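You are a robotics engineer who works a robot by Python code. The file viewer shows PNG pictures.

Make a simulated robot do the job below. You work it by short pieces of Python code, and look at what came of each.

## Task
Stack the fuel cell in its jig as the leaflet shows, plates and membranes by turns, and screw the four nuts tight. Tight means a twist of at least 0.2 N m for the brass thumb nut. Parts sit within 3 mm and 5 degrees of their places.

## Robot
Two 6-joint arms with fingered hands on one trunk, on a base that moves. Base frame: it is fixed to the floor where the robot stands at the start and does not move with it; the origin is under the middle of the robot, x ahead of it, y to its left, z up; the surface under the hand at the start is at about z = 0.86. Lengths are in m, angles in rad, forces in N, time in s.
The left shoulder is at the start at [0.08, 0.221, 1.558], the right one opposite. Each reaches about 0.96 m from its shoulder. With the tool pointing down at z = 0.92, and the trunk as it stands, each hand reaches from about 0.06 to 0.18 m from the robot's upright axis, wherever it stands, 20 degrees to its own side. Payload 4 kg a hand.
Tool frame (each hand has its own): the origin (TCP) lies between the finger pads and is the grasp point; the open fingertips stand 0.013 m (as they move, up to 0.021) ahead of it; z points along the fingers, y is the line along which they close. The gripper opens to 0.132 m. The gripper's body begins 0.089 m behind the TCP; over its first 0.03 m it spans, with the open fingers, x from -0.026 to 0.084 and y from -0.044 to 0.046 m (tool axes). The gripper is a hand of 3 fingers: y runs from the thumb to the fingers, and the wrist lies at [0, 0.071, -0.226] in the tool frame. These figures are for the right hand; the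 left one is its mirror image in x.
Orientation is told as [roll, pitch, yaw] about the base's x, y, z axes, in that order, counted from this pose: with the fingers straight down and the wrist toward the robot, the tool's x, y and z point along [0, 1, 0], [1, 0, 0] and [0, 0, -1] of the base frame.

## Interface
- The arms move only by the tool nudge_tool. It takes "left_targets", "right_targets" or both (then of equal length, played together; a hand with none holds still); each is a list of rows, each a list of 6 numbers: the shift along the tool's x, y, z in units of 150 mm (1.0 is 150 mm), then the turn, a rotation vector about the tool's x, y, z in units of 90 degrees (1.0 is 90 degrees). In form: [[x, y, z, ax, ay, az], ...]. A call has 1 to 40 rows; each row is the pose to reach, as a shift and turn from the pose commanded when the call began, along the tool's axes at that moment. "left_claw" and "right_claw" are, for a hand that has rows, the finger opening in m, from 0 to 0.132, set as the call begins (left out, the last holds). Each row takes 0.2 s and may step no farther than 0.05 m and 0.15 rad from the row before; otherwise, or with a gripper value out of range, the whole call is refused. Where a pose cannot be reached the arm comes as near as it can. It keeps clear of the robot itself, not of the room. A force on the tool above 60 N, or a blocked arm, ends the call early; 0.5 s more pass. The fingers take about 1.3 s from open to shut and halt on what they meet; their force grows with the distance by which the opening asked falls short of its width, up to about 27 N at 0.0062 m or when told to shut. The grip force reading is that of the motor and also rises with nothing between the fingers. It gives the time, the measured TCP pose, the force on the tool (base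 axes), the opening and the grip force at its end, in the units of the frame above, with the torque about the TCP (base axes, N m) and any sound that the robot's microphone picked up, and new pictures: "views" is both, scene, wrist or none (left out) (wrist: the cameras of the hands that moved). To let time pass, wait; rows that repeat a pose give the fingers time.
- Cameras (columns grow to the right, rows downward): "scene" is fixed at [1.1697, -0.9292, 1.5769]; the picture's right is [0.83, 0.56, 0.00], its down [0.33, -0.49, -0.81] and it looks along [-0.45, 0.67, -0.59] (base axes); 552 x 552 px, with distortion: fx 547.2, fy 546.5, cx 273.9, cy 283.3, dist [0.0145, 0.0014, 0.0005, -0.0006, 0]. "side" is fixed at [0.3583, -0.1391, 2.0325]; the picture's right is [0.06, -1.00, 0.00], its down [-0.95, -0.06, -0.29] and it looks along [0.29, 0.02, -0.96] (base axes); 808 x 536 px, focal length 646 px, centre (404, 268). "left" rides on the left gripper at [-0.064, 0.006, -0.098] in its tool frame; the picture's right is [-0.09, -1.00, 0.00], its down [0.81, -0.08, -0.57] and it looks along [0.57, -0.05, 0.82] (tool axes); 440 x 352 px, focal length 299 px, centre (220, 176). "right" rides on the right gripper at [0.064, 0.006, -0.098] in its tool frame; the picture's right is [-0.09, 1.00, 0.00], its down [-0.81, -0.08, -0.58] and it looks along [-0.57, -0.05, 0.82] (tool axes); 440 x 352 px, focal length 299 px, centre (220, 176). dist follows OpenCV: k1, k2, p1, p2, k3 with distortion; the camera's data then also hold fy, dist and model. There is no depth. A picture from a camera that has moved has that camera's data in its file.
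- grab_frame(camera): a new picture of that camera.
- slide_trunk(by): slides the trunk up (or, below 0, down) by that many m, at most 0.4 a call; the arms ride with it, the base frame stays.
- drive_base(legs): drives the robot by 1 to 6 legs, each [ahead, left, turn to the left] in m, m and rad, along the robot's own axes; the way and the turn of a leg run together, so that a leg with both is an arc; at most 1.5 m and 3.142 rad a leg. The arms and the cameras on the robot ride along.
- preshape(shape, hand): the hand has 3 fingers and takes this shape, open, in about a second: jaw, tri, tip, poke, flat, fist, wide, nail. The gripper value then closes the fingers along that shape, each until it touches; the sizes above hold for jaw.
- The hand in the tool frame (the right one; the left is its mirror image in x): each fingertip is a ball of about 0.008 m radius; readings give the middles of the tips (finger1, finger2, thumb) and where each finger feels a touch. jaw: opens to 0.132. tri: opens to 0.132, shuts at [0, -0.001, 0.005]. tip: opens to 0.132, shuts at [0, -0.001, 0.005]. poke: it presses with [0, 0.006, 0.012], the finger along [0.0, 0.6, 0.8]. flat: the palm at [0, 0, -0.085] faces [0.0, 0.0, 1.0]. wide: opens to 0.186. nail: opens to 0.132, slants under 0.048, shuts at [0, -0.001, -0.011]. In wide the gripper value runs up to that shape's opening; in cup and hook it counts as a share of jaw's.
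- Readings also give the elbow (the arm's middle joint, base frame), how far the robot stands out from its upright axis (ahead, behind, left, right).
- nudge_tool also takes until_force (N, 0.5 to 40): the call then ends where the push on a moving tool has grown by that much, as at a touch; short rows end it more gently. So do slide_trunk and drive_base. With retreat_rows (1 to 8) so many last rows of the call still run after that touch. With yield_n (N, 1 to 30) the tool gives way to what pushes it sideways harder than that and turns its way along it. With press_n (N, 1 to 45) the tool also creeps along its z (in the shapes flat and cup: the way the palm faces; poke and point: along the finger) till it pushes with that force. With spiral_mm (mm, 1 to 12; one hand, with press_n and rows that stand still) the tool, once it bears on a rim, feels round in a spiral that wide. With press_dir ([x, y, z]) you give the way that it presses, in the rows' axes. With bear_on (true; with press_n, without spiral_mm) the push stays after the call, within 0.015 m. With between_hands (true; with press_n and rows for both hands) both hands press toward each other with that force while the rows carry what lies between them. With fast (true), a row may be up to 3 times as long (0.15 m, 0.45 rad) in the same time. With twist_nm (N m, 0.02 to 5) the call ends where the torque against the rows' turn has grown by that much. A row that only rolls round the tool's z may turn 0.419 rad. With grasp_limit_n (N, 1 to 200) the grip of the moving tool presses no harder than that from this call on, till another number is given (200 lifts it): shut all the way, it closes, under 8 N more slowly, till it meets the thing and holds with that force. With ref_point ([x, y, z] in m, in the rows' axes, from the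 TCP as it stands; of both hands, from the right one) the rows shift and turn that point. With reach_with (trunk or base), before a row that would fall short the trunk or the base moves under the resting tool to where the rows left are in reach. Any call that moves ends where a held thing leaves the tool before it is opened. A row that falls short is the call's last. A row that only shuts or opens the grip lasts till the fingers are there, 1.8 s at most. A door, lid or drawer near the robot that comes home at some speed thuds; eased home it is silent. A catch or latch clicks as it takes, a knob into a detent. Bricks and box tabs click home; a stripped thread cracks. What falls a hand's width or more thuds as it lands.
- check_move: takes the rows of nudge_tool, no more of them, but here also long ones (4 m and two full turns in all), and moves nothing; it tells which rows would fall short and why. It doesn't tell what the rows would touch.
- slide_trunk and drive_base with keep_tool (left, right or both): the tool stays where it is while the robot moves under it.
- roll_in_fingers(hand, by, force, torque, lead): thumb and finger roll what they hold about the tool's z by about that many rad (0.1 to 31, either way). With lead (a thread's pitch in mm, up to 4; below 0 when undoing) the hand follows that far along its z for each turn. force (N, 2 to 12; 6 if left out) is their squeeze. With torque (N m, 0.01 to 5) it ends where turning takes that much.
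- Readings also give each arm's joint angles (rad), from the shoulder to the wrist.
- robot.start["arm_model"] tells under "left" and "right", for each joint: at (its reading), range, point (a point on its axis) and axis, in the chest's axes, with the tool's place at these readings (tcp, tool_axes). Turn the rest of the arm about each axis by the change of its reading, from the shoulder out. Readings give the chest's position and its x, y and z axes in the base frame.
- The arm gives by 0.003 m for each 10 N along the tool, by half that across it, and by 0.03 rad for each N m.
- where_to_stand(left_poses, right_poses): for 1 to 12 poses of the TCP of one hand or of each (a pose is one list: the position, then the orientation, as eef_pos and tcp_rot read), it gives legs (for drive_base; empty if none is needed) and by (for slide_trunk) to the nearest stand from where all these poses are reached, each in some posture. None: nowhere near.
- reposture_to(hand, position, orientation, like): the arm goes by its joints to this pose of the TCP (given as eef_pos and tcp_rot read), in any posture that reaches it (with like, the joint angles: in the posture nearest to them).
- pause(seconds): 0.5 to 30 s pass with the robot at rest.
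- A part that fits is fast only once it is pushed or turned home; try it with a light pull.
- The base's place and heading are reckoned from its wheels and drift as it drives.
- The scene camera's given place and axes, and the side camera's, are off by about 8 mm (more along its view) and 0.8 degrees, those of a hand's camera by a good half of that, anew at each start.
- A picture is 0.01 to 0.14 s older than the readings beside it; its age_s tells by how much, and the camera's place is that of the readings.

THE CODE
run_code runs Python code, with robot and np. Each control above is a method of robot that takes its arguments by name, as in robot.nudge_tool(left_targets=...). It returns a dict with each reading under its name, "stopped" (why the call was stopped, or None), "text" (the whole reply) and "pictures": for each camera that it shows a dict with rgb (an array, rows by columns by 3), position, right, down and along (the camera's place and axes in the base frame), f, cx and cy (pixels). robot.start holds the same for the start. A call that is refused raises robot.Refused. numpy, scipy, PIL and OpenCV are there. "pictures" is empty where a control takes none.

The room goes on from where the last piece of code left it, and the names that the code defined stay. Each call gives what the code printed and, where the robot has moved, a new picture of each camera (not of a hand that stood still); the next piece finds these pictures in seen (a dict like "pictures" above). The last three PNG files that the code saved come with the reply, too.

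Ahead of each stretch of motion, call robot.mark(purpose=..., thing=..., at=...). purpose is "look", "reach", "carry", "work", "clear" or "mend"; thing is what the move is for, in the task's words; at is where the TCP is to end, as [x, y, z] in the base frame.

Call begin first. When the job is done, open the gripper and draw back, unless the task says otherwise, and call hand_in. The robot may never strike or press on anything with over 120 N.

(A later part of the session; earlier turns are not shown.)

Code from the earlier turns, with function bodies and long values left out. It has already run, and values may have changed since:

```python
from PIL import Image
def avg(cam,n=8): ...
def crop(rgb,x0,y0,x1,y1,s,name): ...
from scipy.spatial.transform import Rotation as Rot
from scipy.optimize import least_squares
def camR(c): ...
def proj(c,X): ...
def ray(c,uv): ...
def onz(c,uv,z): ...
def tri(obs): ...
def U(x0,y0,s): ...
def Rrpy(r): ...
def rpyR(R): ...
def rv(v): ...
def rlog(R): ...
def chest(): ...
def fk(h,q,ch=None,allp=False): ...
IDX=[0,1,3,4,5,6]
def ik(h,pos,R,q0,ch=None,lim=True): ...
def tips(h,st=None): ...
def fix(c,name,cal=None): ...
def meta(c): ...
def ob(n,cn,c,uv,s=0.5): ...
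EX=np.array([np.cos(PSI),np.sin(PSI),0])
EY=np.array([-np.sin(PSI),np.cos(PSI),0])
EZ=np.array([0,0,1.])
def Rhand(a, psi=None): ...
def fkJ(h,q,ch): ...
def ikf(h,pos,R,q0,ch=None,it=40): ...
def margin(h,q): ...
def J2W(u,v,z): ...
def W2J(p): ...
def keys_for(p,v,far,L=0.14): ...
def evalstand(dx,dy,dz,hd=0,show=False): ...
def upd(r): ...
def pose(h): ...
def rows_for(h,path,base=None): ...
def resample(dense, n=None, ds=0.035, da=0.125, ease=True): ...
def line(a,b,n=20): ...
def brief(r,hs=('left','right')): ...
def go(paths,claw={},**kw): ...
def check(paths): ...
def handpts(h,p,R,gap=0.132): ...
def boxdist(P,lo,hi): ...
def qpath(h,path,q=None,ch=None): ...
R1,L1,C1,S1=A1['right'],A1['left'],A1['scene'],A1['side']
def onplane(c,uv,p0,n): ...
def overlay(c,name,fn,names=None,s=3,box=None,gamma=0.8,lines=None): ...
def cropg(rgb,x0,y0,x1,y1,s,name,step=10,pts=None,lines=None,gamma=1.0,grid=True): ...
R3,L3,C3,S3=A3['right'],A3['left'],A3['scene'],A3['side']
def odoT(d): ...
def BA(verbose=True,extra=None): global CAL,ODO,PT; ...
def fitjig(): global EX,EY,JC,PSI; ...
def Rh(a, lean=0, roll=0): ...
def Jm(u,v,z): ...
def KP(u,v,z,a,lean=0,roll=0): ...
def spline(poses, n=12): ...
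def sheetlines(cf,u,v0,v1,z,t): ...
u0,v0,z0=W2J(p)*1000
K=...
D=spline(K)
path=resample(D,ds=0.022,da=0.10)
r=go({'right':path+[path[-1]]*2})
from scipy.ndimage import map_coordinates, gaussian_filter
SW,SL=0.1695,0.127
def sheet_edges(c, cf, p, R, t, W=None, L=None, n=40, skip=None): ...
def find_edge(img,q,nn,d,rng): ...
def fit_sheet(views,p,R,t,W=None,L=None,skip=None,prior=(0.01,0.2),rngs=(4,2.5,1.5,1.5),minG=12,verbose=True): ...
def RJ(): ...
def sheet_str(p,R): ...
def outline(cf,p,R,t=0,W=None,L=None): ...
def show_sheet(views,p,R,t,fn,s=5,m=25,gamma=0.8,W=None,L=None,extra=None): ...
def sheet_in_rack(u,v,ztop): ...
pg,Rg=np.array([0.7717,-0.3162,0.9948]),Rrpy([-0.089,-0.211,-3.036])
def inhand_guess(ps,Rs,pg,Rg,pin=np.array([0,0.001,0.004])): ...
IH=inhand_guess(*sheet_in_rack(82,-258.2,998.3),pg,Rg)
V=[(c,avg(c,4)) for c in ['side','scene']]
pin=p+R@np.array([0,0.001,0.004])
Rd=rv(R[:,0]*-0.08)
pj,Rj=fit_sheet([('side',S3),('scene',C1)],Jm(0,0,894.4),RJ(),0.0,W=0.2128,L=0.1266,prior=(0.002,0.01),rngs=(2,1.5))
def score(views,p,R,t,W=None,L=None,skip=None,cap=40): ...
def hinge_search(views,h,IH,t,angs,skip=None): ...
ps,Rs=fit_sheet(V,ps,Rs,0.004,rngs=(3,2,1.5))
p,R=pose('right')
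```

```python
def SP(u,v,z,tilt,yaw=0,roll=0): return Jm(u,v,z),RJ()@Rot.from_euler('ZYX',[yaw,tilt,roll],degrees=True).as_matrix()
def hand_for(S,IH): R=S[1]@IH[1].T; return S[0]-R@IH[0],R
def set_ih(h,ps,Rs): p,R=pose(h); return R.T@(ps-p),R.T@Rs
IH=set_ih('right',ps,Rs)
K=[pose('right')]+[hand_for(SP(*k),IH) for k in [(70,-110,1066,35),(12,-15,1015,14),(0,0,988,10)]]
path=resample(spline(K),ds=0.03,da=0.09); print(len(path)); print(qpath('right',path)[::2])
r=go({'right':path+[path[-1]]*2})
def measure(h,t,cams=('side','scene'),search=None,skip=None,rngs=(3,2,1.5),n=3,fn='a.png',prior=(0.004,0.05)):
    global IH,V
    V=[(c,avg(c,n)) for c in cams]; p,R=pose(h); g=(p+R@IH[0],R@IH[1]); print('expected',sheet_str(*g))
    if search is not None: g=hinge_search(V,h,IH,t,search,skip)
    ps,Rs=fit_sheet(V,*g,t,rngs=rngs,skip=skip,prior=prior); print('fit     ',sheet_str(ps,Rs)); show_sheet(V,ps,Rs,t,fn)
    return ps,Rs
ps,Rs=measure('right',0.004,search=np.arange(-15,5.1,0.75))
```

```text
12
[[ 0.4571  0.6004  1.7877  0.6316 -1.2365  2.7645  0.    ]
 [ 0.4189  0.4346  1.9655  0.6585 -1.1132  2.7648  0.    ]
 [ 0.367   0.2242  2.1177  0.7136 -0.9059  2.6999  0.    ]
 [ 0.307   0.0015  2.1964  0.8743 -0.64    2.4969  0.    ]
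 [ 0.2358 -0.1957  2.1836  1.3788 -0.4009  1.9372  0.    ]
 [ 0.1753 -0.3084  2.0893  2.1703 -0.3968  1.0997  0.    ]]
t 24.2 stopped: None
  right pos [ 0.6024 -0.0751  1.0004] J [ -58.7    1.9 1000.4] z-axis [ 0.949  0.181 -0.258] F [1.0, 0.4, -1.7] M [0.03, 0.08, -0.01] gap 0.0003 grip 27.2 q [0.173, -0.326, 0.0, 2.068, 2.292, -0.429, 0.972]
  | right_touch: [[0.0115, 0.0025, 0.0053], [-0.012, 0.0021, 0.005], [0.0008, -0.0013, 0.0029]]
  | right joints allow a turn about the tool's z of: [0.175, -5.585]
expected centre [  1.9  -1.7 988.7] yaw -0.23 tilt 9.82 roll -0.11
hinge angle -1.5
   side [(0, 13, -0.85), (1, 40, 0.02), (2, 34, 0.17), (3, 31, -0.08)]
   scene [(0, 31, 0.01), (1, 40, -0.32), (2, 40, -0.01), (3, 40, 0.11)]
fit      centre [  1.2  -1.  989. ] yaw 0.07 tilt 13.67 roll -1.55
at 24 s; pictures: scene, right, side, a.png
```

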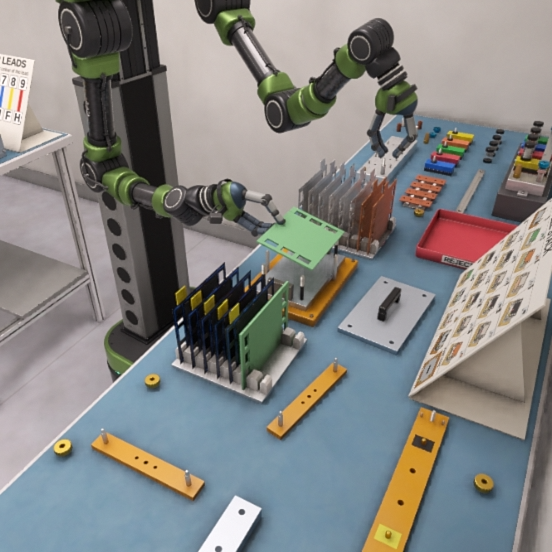

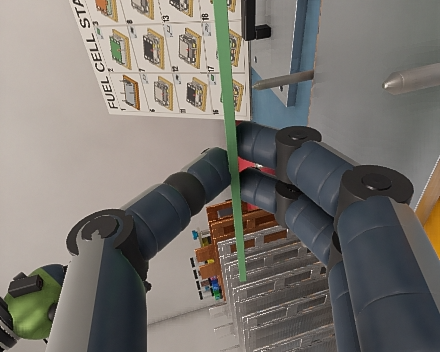

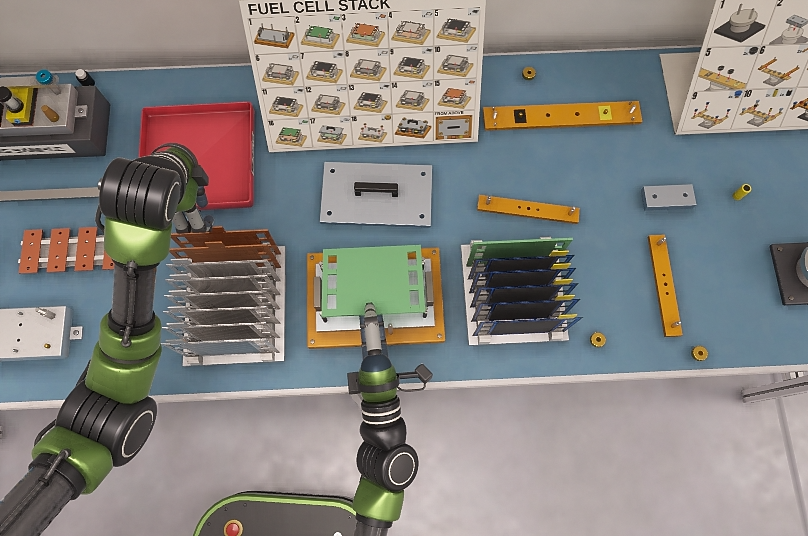

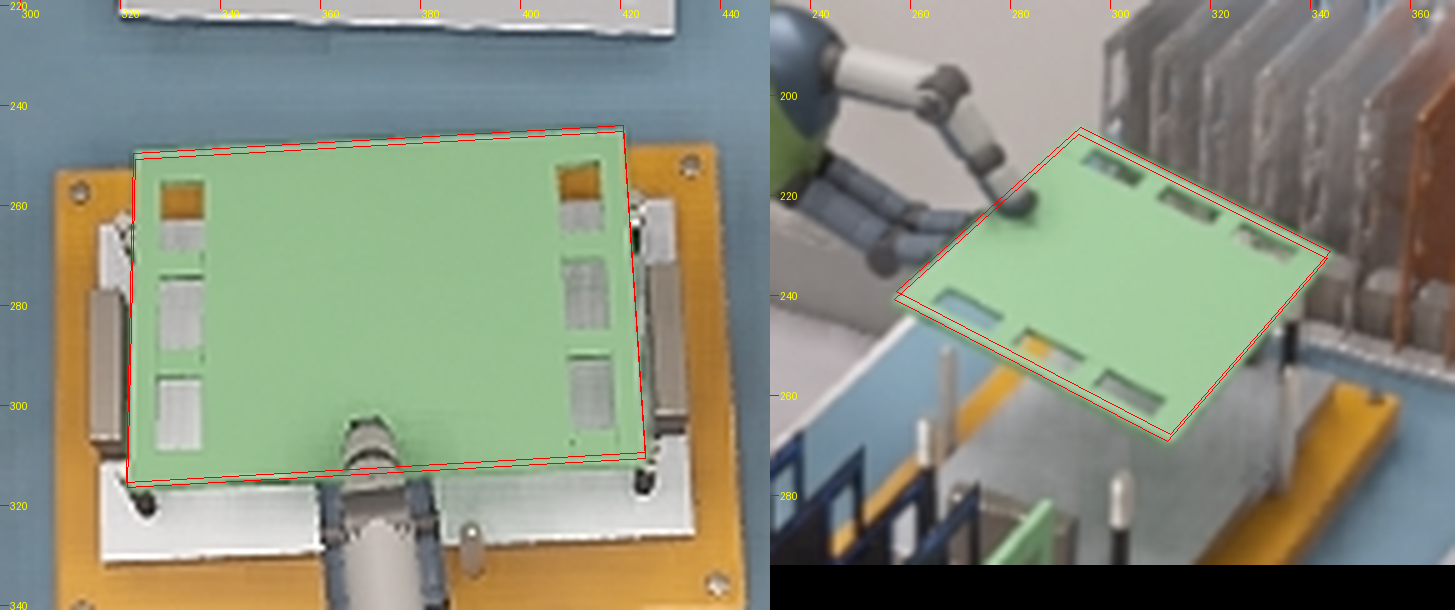

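```python
for L in [0.126,0.127,0.128,0.129]:
  for W in [0.170]:
    a,b=fit_sheet(V,ps,Rs,0.004,W=W,L=L,rngs=(2,1.5)); print(L,W,sheet_str(a,b))
SW,SL=0.170,0.128
ps,Rs=fit_sheet(V,ps,Rs,0.004,rngs=(2,1.5)); IH=set_ih('right',ps,Rs); print(IH)
p,R=pose('right')
tilt=Rot.from_matrix(RJ().T@Rs).as_euler('ZYX',degrees=True)[1]
tg=hand_for(SP(0,0.1,970,tilt-1,0.2,0.0),IH)
r=go({'right':resample(line((p,R),tg),n=3)+[tg]})
ps,Rs=measure('right',0.004)
```

```text
side [(0, 17, -0.68), (1, 40, -0.07), (2, 32, 0.24), (3, 29, 0.05)]
   scene [(0, 25, -0.17), (1, 27, -0.54), (2, 40, -0.0), (3, 40, 0.05)]
0.126 0.17 centre [  1.3  -0.9 989.1] yaw -0.25 tilt 13.48 roll -1.79
   side [(0, 11, -0.93), (1, 39, 0.02), (2, 31, 0.36), (3, 31, -0.01)]
   scene [(0, 29, -0.0), (1, 40, -0.31), (2, 40, -0.01), (3, 40, 0.1)]
0.127 0.17 centre [  1.2  -0.8 988.9] yaw 0.07 tilt 13.65 roll -1.67
   side [(0, 24, -0.48), (1, 34, 0.16), (2, 32, 0.35), (3, 31, -0.02)]
   scene [(0, 31, 0.16), (1, 40, -0.16), (2, 40, -0.08), (3, 39, 0.13)]
0.128 0.17 centre [  0.9  -0.8 988.8] yaw 0.29 tilt 13.49 roll -1.61
   side [(0, 29, -0.34), (1, 33, 0.26), (2, 31, 0.41), (3, 31, -0.05)]
   scene [(0, 24, 0.55), (1, 39, -0.08), (2, 40, -0.07), (3, 39, 0.11)]
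0.129 0.17 centre [  0.7  -0.8 988.9] yaw 0.06 tilt 13.49 roll -1.69
   side [(0, 24, -0.48), (1, 34, 0.16), (2, 32, 0.35), (3, 31, -0.02)]
   scene [(0, 31, 0.16), (1, 40, -0.16), (2, 40, -0.08), (3, 39, 0.13)]
(array([ 0.0076, -0.0042,  0.0602]), array([[ 0.0748, -0.9969, -0.0239],
       [-0.0262,  0.022 , -0.9994],
       [ 0.9969,  0.0754, -0.0245]]))
t 25.4 stopped: None
  right pos [ 0.5997 -0.0735  0.98  ] J [-61.2   3.8 980. ] z-axis [ 0.954  0.182 -0.24 ] F [0.1, 0.6, -1.9] M [-0.01, 0.02, 0.01] gap 0.0003 grip 27.0 q [0.162, -0.335, 0.0, 2.0, 2.478, -0.476, 0.796]
  | right_touch: [[0.0108, 0.002, 0.005], [-0.0124, 0.0018, 0.0051], [0.0004, -0.0016, 0.0029]]
  | right joints allow a turn about the tool's z of: [0.175, -5.585]
expected centre [ -1.4   1.  969.3] yaw 0.29 tilt 12.52 roll 0.05
   side [(0, 28, -0.37), (1, 40, 0.09), (2, 28, 0.34), (3, 32, -0.08)]
   scene [(0, 28, 0.15), (1, 40, -0.0), (2, 40, -0.1), (3, 40, 0.05)]
fit      centre [ -0.2  -0.2 969.1] yaw -0.01 tilt 12.34 roll -0.30
at 25 s; pictures: scene, right, side, a.png
```

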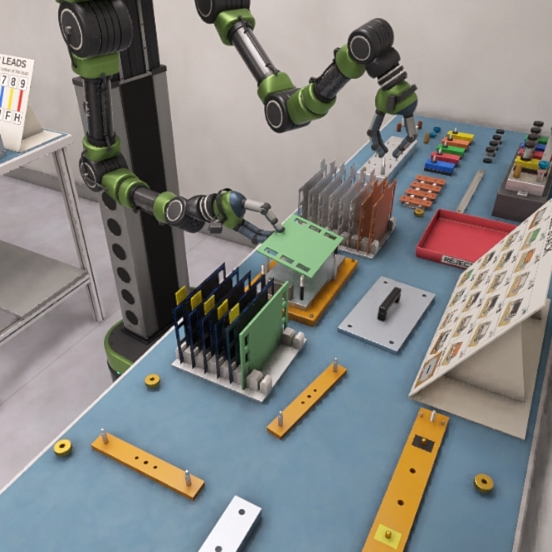

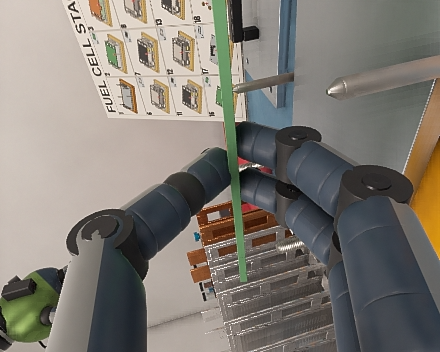

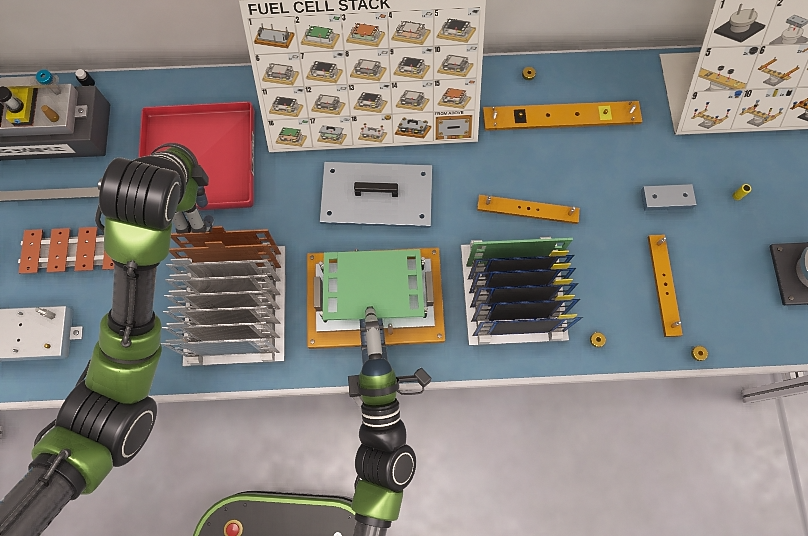

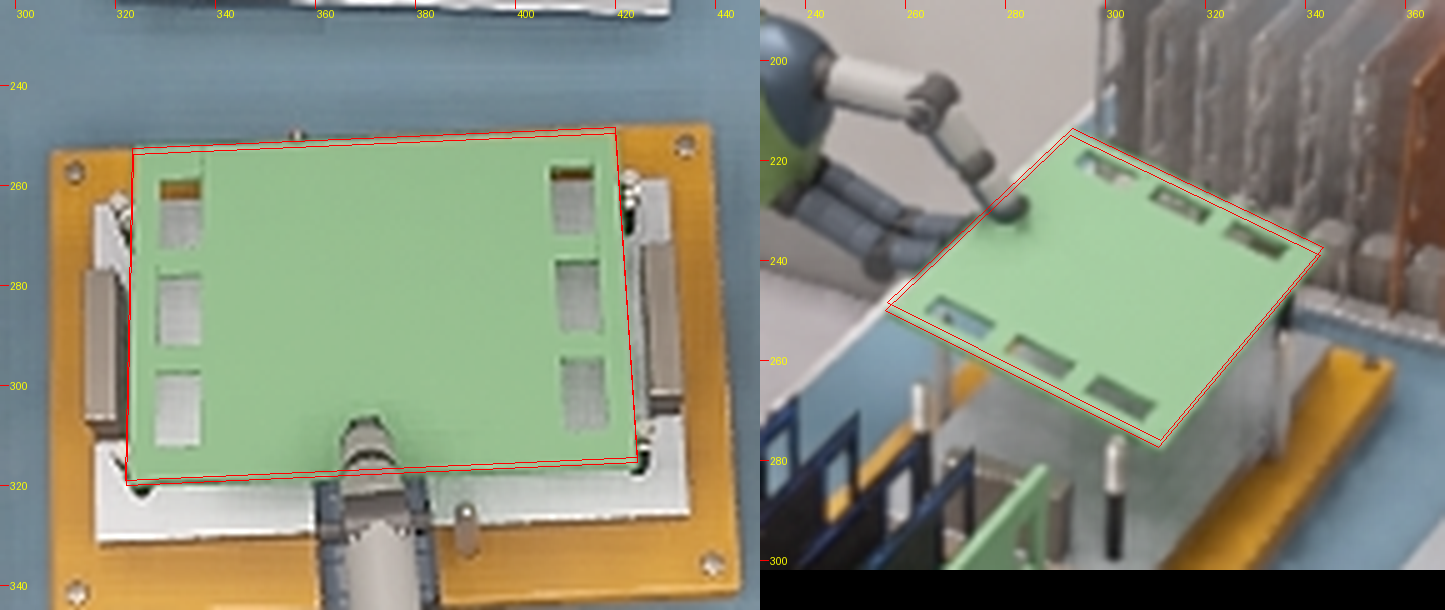

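```python
CMD={h:pose(h) for h in ['left','right']}
def go(paths,claw={},gain=0.0,quiet=False,**kw):
    a={}; n=max(len(p) for p in paths.values())
    for h,p in paths.items():
        p=list(p)+[p[-1]]*(n-len(p)); a[h+'_targets']=rows_for(h,p,CMD[h])
        if h in claw: a[h+'_claw']=claw[h]
    r=upd(robot.nudge_tool(**a,**kw))
    print('t',r['clock'],'stopped:',r['stopped'])
    for h,p in paths.items():
        m=pose(h); t=p[-1]; e=m[0]-t[0]; er=rlog(m[1]@t[1].T)
        if r['stopped'] or 'press_n' in kw or 'yield_n' in kw: CMD[h]=m
        else: CMD[h]=(t[0]+gain*e,rv(gain*er)@t[1])
        if not quiet or r['stopped']: print(' ',h,'J',(W2J(m[0])*1000).round(1),'err',(RJ().T@e*1000).round(1),np.degrees(RJ().T@er).round(2),'F',r.get(h+'_ft_force'),'M',r.get(h+'_moment'),'gap',r.get(h+'_finger_gap'),'grip',r.get(h+'_grip_force'),'q',np.round(r[h+'_joint angles'],2)[IDX])
    known=('clock','left_','right_','trunk travel','robot x','stands out','chest','left joints allow','right joints allow')
    for l in r['text'].split('\n'):
        if l and (not l.startswith(known) or ('touch' in l and not quiet and l.split('_')[0] in paths)): print('  |',l)
    return r
def check(paths):
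    a={}; n=max(len(p) for p in paths.values())
    for h,p in paths.items(): a[h+'_targets']=rows_for(h,list(p)+[p[-1]]*(n-len(p)),CMD[h])
    t=robot.check_move(**a)['text']; print(t.split('\n')[0] if t.startswith('every') else t); return t.startswith('every')
def set_ih(h,ps,Rs): p,R=CMD[h]; return R.T@(ps-p),R.T@Rs
def hinge_search(views,h,IH,t,angs,skip=None):
    p,R=CMD[h]; ps,Rs=p+R@IH[0],R@IH[1]; pin=p+R@np.array([0,0.001,0.004]); best=None
    for a in angs:
        Rd=rv(R[:,0]*np.radians(a)); c=(pin+Rd@(ps-pin),Rd@Rs); s=score(views,*c,t,skip=skip)
        if best is None or s>best[0]: best=(s,a,c)
    print('hinge angle',best[1]); return best[2]
def measure(h,t,cams=('side','scene'),search=None,skip=None,rngs=(3,2,1.5),n=3,fn='a.png',prior=(0.004,0.05)):
    global V
    V=[(c,avg(c,n)) for c in cams]; p,R=CMD[h]; g=(p+R@IH[0],R@IH[1]); print('expected',sheet_str(*g))
    if search is not None: g=hinge_search(V,h,IH,t,search,skip)
    ps,Rs=fit_sheet(V,*g,t,rngs=rngs,skip=skip,prior=prior); print('fit     ',sheet_str(ps,Rs)); show_sheet(V,ps,Rs,t,fn)
    return ps,Rs
IH=set_ih('right',ps,Rs)
tg=hand_for(SP(0,0.05,936,12.3,0.1,-0.1),IH)
r=go({'right':resample(line(CMD['right'],tg),n=6,ease=False)},until_force=2.5)
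ps,Rs=measure('right',0.004,search=np.arange(-4,18,1))
```

```text
t 27.2 stopped: None
  right J [-61.3   3.6 947. ] err [-0.2 -0.4  0.2] [-0.19  0.04 -0.18] F [-0.3, -0.8, -1.4] M [0.0, 0.06, 0.0] gap 0.0003 grip 27.4 q [ 0.16 -0.33  1.9   2.58 -0.55  0.68]
  | right_touch: [[0.012, 0.0021, 0.0059], [-0.0124, 0.0026, 0.0045], [0.0004, -0.0016, 0.004]]
expected centre [  0.   0. 936.] yaw 0.10 tilt 12.30 roll -0.10
hinge angle -1
   side [(0, 27, -0.44), (1, 40, -0.01), (2, 10, -1.5), (3, 33, -0.15)]
   scene [(0, 30, 0.07), (1, 31, -0.34), (2, 38, 0.01), (3, 37, 0.11)]
fit      centre [ -0.8   0.3 935. ] yaw -0.10 tilt 12.97 roll -0.25
at 27 s; pictures: scene, right, side, a.png
```

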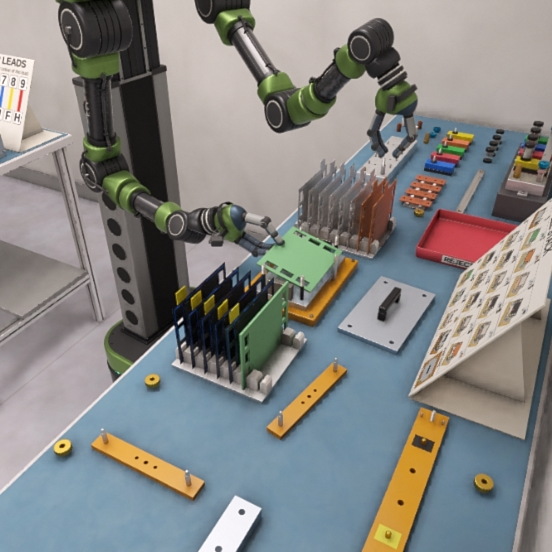

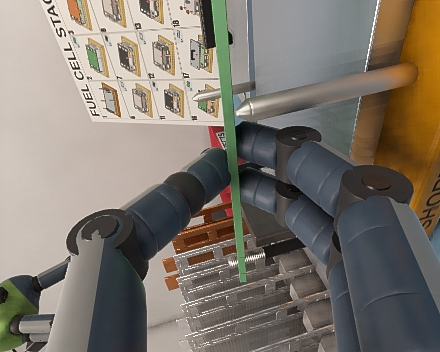

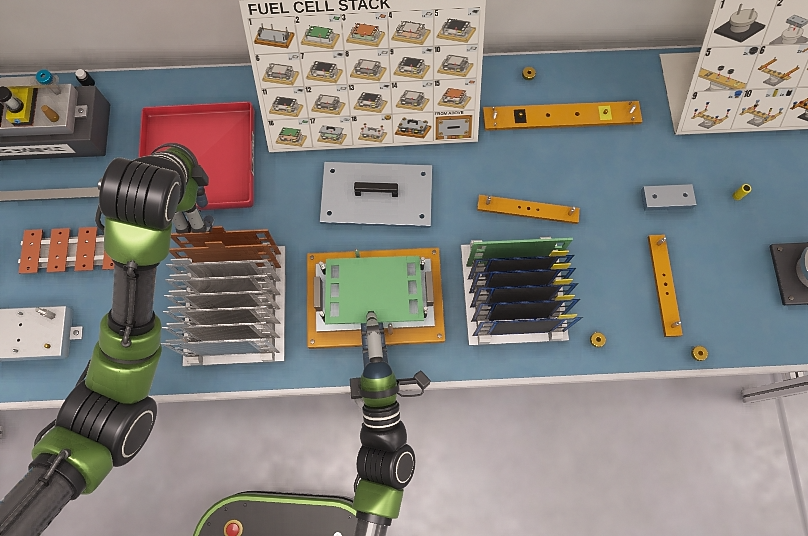

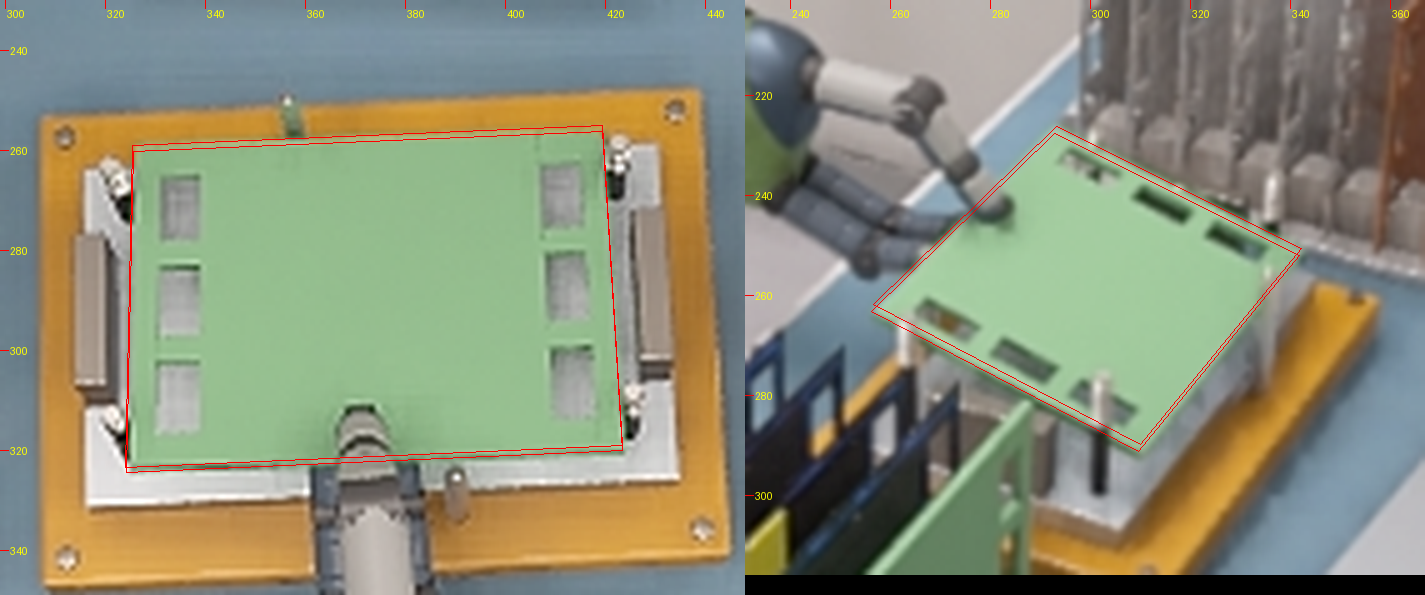

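```python
p,R=CMD['right']; tg=(p+EX*0.0012-EZ*0.0285,R)
r=go({'right':resample(line(CMD['right'],tg),n=6,ease=False)+[tg]},until_force=5)
ps,Rs=measure('right',0.004,search=np.arange(-4,10,1))
print([(W2J(p)*1000).round(1) for p in tips('right')])
cropg(avg('right',3)['rgb'],0,0,440,352,3,'b.png',gamma=0.7)
```

```text
t 28.9 stopped: None
  right J [-59.9   4.2 919.4] err [-0.   0.2  1.1] [-0.24 -0.24 -0.24] F [-2.3, 0.7, 0.8] M [-0.03, 0.02, 0.05] gap 0.0004 grip 27.0 q [ 0.16 -0.31  1.8   2.64 -0.62  0.61]
  | right_touch: [[0.0109, 0.004, 0.0039], [-0.0123, 0.0033, 0.0045], [0.0003, -0.0021, 0.0037]]
expected centre [  1.2   0.  907.5] yaw 0.10 tilt 12.30 roll -0.10
hinge angle 2
   side [(0, 26, -0.4), (1, 40, -0.05), (2, 37, 0.15), (3, 35, 0.11)]
   scene [(0, 29, -0.09), (1, 35, -0.21), (2, 32, -0.02), (3, 6, 0.86)]
fit      centre [  1.7  -0.3 909.8] yaw 0.21 tilt 10.05 roll -0.64
[array([-55.7,  -7.6, 911.3]), array([-58. ,  16.4, 910.5]), array([-55.4,   4.4, 924.9])]
at 29 s; pictures: scene, right, side, a.png, b.png
```

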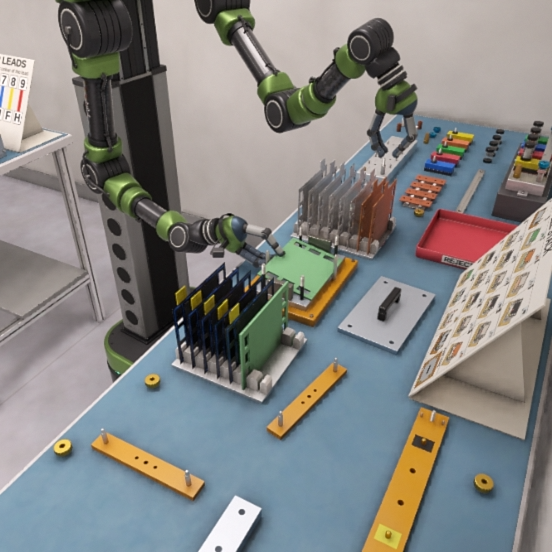

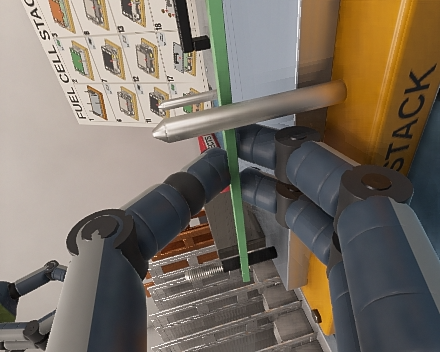

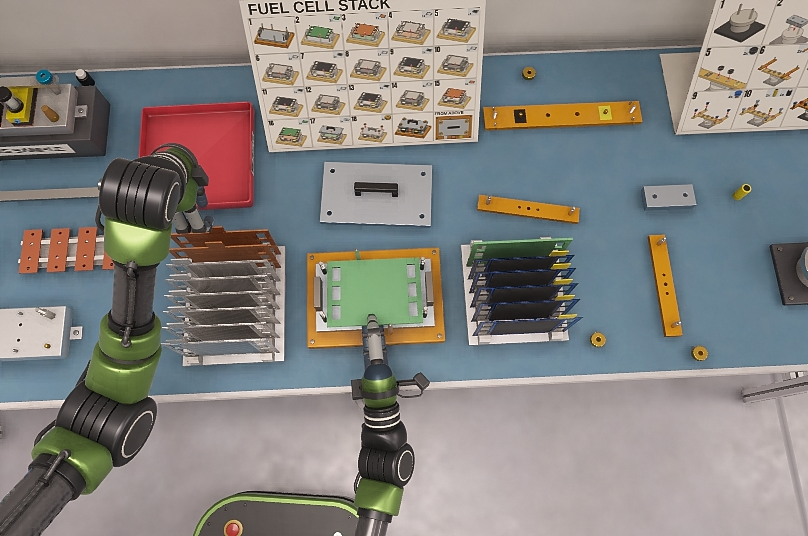

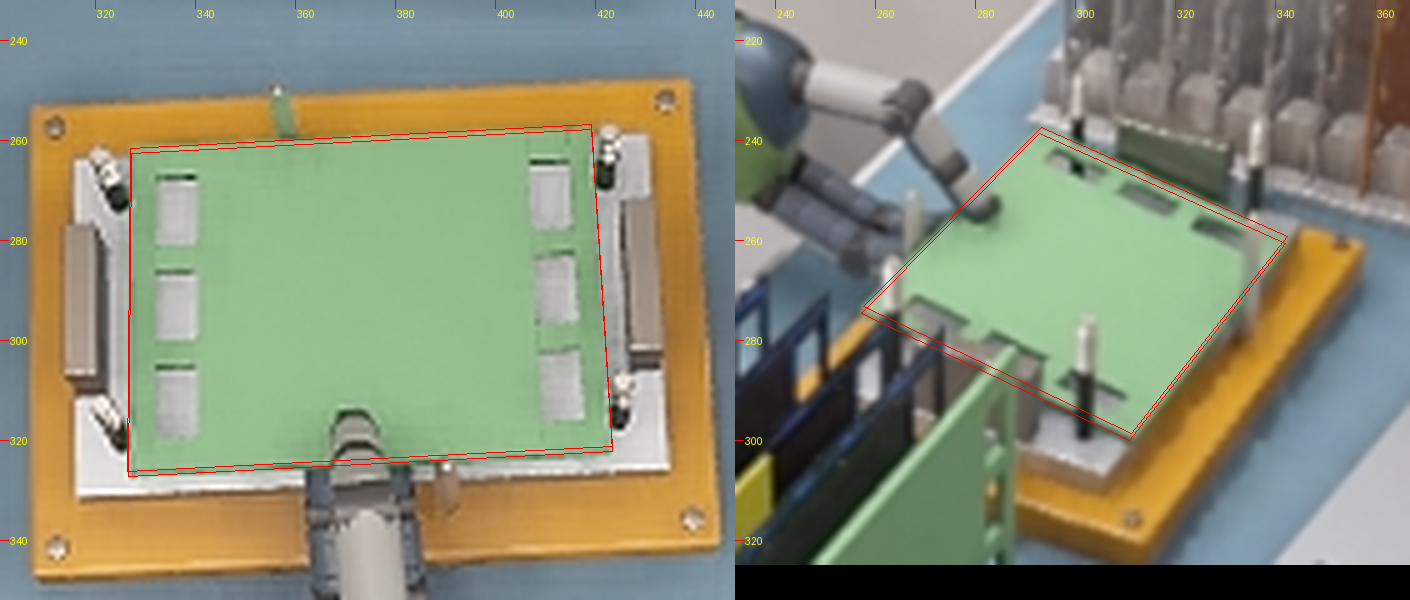

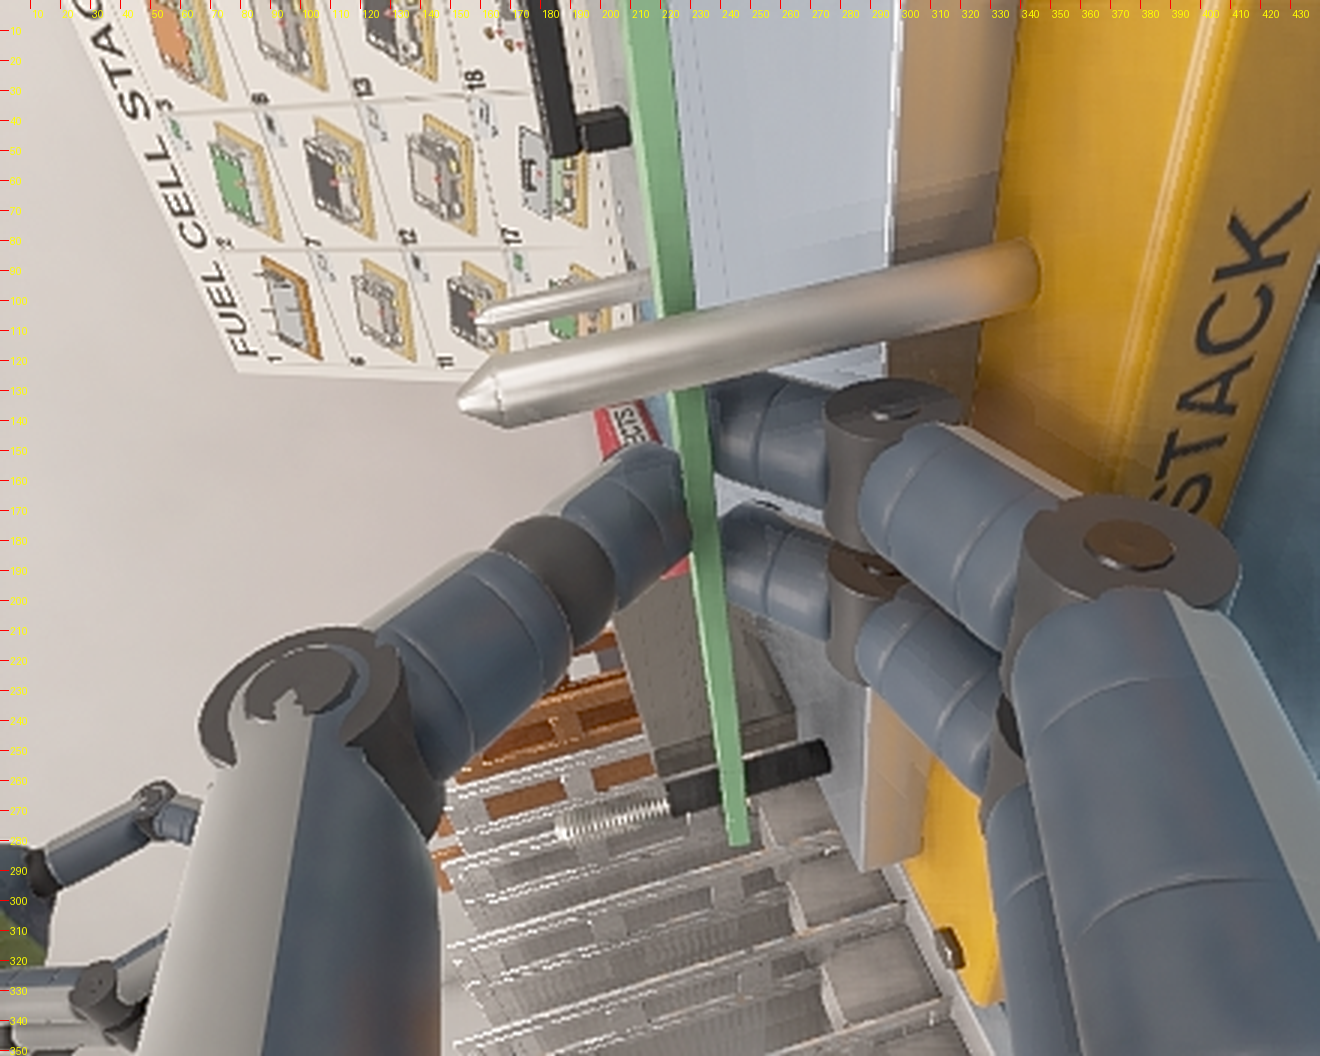

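```python
robot.mark(purpose="clear",thing="green insulating sheet",at=list(map(float,Jm(-95,4,925))))
p,R=CMD['right']
path=[(p+EZ*0.0005,R),(p+EZ*0.0005-EX*0.002,R),(p-EX*0.006,R),(p-EX*0.010-EZ*0.001,R),(p-EX*0.014-EZ*0.002,R),(p-EX*0.019-EZ*0.002,R),(p-EX*0.026,R),(p-EX*0.035+EZ*0.004,R)]
r=go({'right':path},claw={'right':0.008})
V=[(c,avg(c,3)) for c in ['side','scene']]
ps,Rs=fit_sheet(V,*SP(0,0,896.5,0),0.004,rngs=(2,1.5),prior=(0.003,0.02)); print(sheet_str(ps,Rs)); show_sheet(V,ps,Rs,0.004,'a.png')
```

```text
t 32.3 stopped: None
  right J [-94.6   4.1 921.5] err [ 0.3  0.2 -0.8] [-0.17 -0.19 -0.24] F [0.4, 0.4, -0.2] M [0.04, -0.02, 0.04] gap 0.0092 grip 0.0 q [ 0.2  -0.4   1.87  2.6  -0.66  0.65]
   side [(0, 39, -0.06), (1, 40, -0.1), (2, 36, 0.14), (3, 39, 0.16)]
   scene [(0, 32, -0.03), (1, 35, 0.0), (2, 27, 0.01), (3, 18, -0.24)]
centre [  0.8   0.  898.8] yaw 0.36 tilt -0.37 roll 0.64
at 32 s; pictures: scene, right, side, a.png
```

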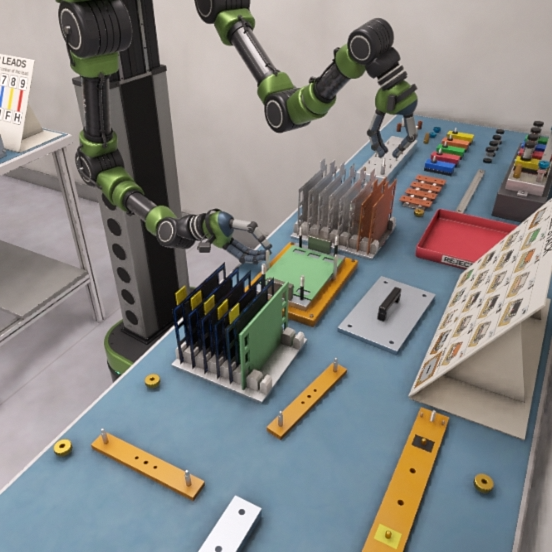

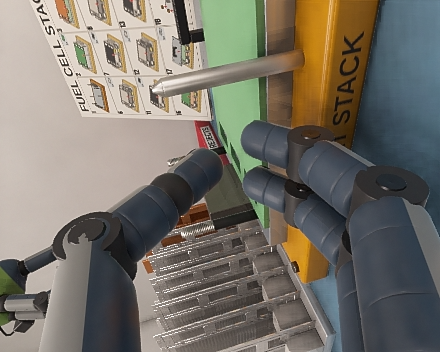

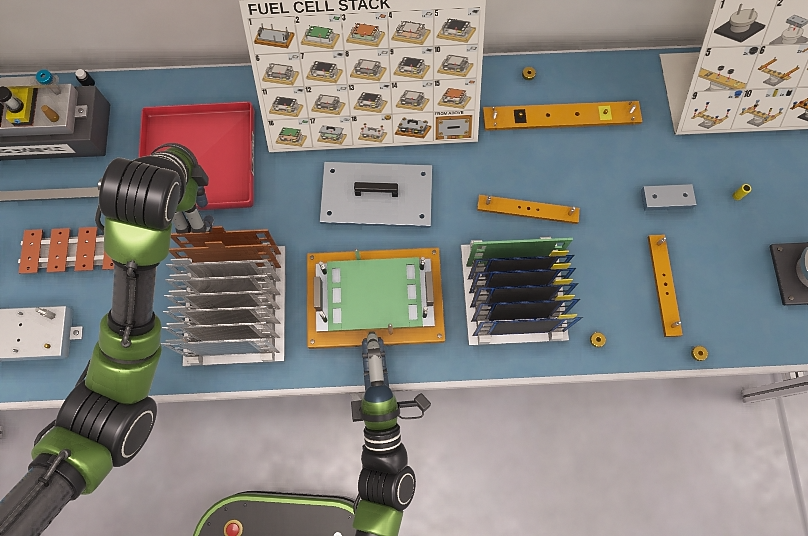

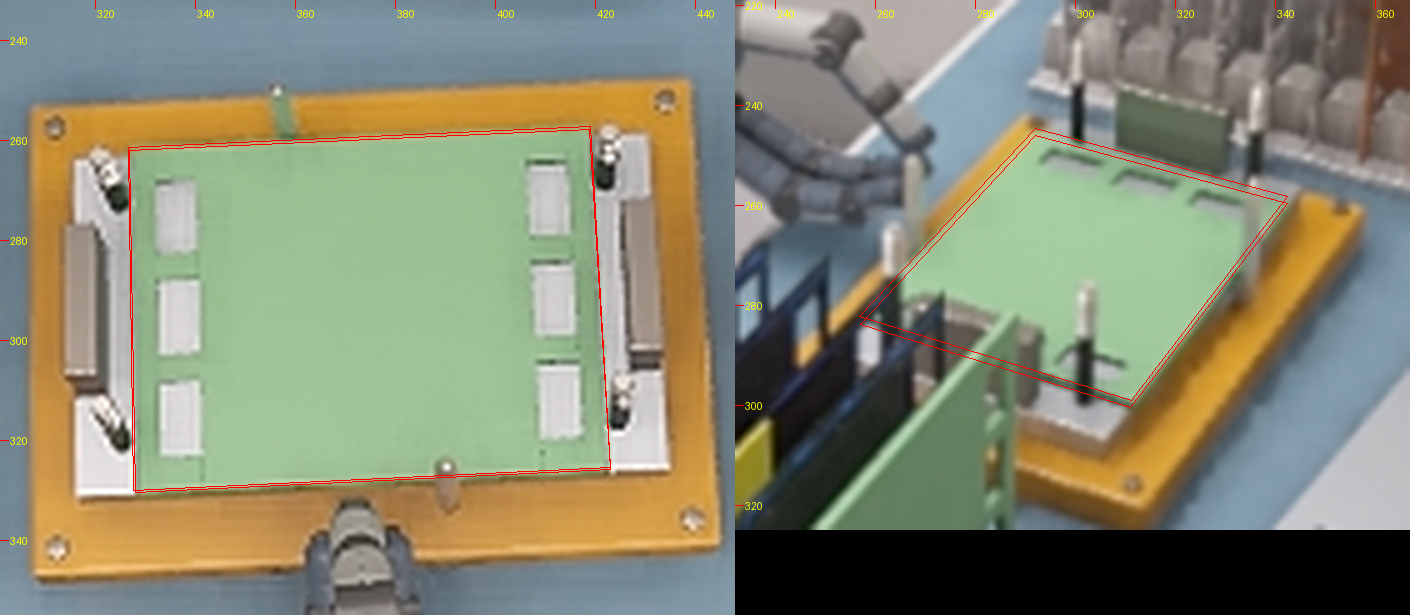

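```python
A4={c:avg(c,6) for c in ['side','right','left']}
for lean in [0,-8,-15]:
  for a in [75,85,95,105]:
    o=[]
    for z in [0.99,0.922]:
        q,e=ikf('left',J2W(-0.085,0.0,z),Rh(a,lean),[-1.1,0.4,0,1.0,-2.2,-1.4,-1.1]); o.append((q[IDX].round(2),round(float(e),3)))
    print(lean,a,o)
cf=fix(A4['right'],'right')
Ls=[proj(cf,[Jm(-63.5,v,z) for v in np.linspace(-40,106.3,10)]) for z in (894.5,898.5,882)]+[proj(cf,[Jm(-69,-27,z) for z in (882,945)]),proj(cf,[Jm(-45,90,z) for z in (894.5,952.7)]),proj(cf,[Jm(69,27,z) for z in (882,945)])]
cropg(A4['right']['rgb'],110,0,400,352,4,'a.png',gamma=0.7,lines=Ls,pts=proj(cf,tips('right')))
cf=fix(A4['left'],'left')
Ls=[proj(cf,[Jm(u,v,z) for v,z in [(340,998.3),(273.7,998.3),(273.7,1022.5),(243.7,1022.5),(243.7,998.3),(173.8,998.3)]]) for u in (94.2,67.2)]
cropg(A4['left']['rgb'],130,0,290,200,6,'b.png',gamma=0.8,lines=Ls,pts=proj(cf,tips('left')))
cropg(A4['side']['rgb'],455,215,600,355,9,'c.png',gamma=0.7)
```

```text
0 75 [(array([-1.12,  0.41,  1.18, -2.02, -1.24, -1.44]), 0.0), (array([-1.12,  0.46,  0.9 , -2.08, -1.35, -1.23]), 0.0)]
0 85 [(array([-1.11,  0.44,  1.02, -2.24, -1.35, -1.26]), 0.0), (array([-1.11,  0.55,  0.61, -2.27, -1.53, -1.04]), 0.0)]
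0 95 [(array([-1.08,  0.51,  0.79, -2.42, -1.51, -1.11]), 0.0), (array([-1.08,  0.62,  0.4 , -2.43, -1.72, -0.93]), 0.018)]
0 105 [(array([-1.05,  0.72,  0.28, -2.57, -1.83, -0.92]), 0.0), (array([-1.05,  0.59,  0.4 , -2.6 , -1.83, -0.94]), 0.052)]
-8 75 [(array([-1.09,  0.32,  1.31, -2.03, -1.1 , -1.37]), 0.0), (array([-1.09,  0.36,  1.06, -2.12, -1.2 , -1.16]), 0.0)]
-8 85 [(array([-1.08,  0.34,  1.16, -2.27, -1.2 , -1.19]), 0.0), (array([-1.08,  0.42,  0.84, -2.32, -1.36, -0.99]), 0.0)]
-8 95 [(array([-1.06,  0.39,  0.97, -2.48, -1.35, -1.03]), 0.0), (array([-1.06,  0.57,  0.45, -2.5 , -1.62, -0.82]), 0.0)]
-8 105 [(array([-1.02,  0.49,  0.7 , -2.65, -1.56, -0.91]), 0.0), (array([-1.02,  0.57,  0.4 , -2.67, -1.76, -0.81]), 0.029)]
-15 75 [(array([-1.06,  0.26,  1.4 , -2.05, -0.97, -1.29]), 0.0), (array([-1.06,  0.28,  1.16, -2.16, -1.08, -1.07]), 0.0)]
-15 85 [(array([-1.05,  0.27,  1.26, -2.31, -1.07, -1.09]), 0.0), (array([-1.05,  0.33,  0.97, -2.39, -1.23, -0.91]), 0.0)]
-15 95 [(array([-1.02,  0.32,  1.09, -2.54, -1.22, -0.94]), 0.0), (array([-1.02,  0.43,  0.69, -2.58, -1.45, -0.78]), 0.0)]
-15 105 [(array([-0.99,  0.39,  0.87, -2.73, -1.41, -0.83]), 0.0), (array([-0.99,  0.52,  0.46, -2.74, -1.67, -0.72]), 0.011)]
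at 32 s; pictures: a.png, b.png, c.png
```

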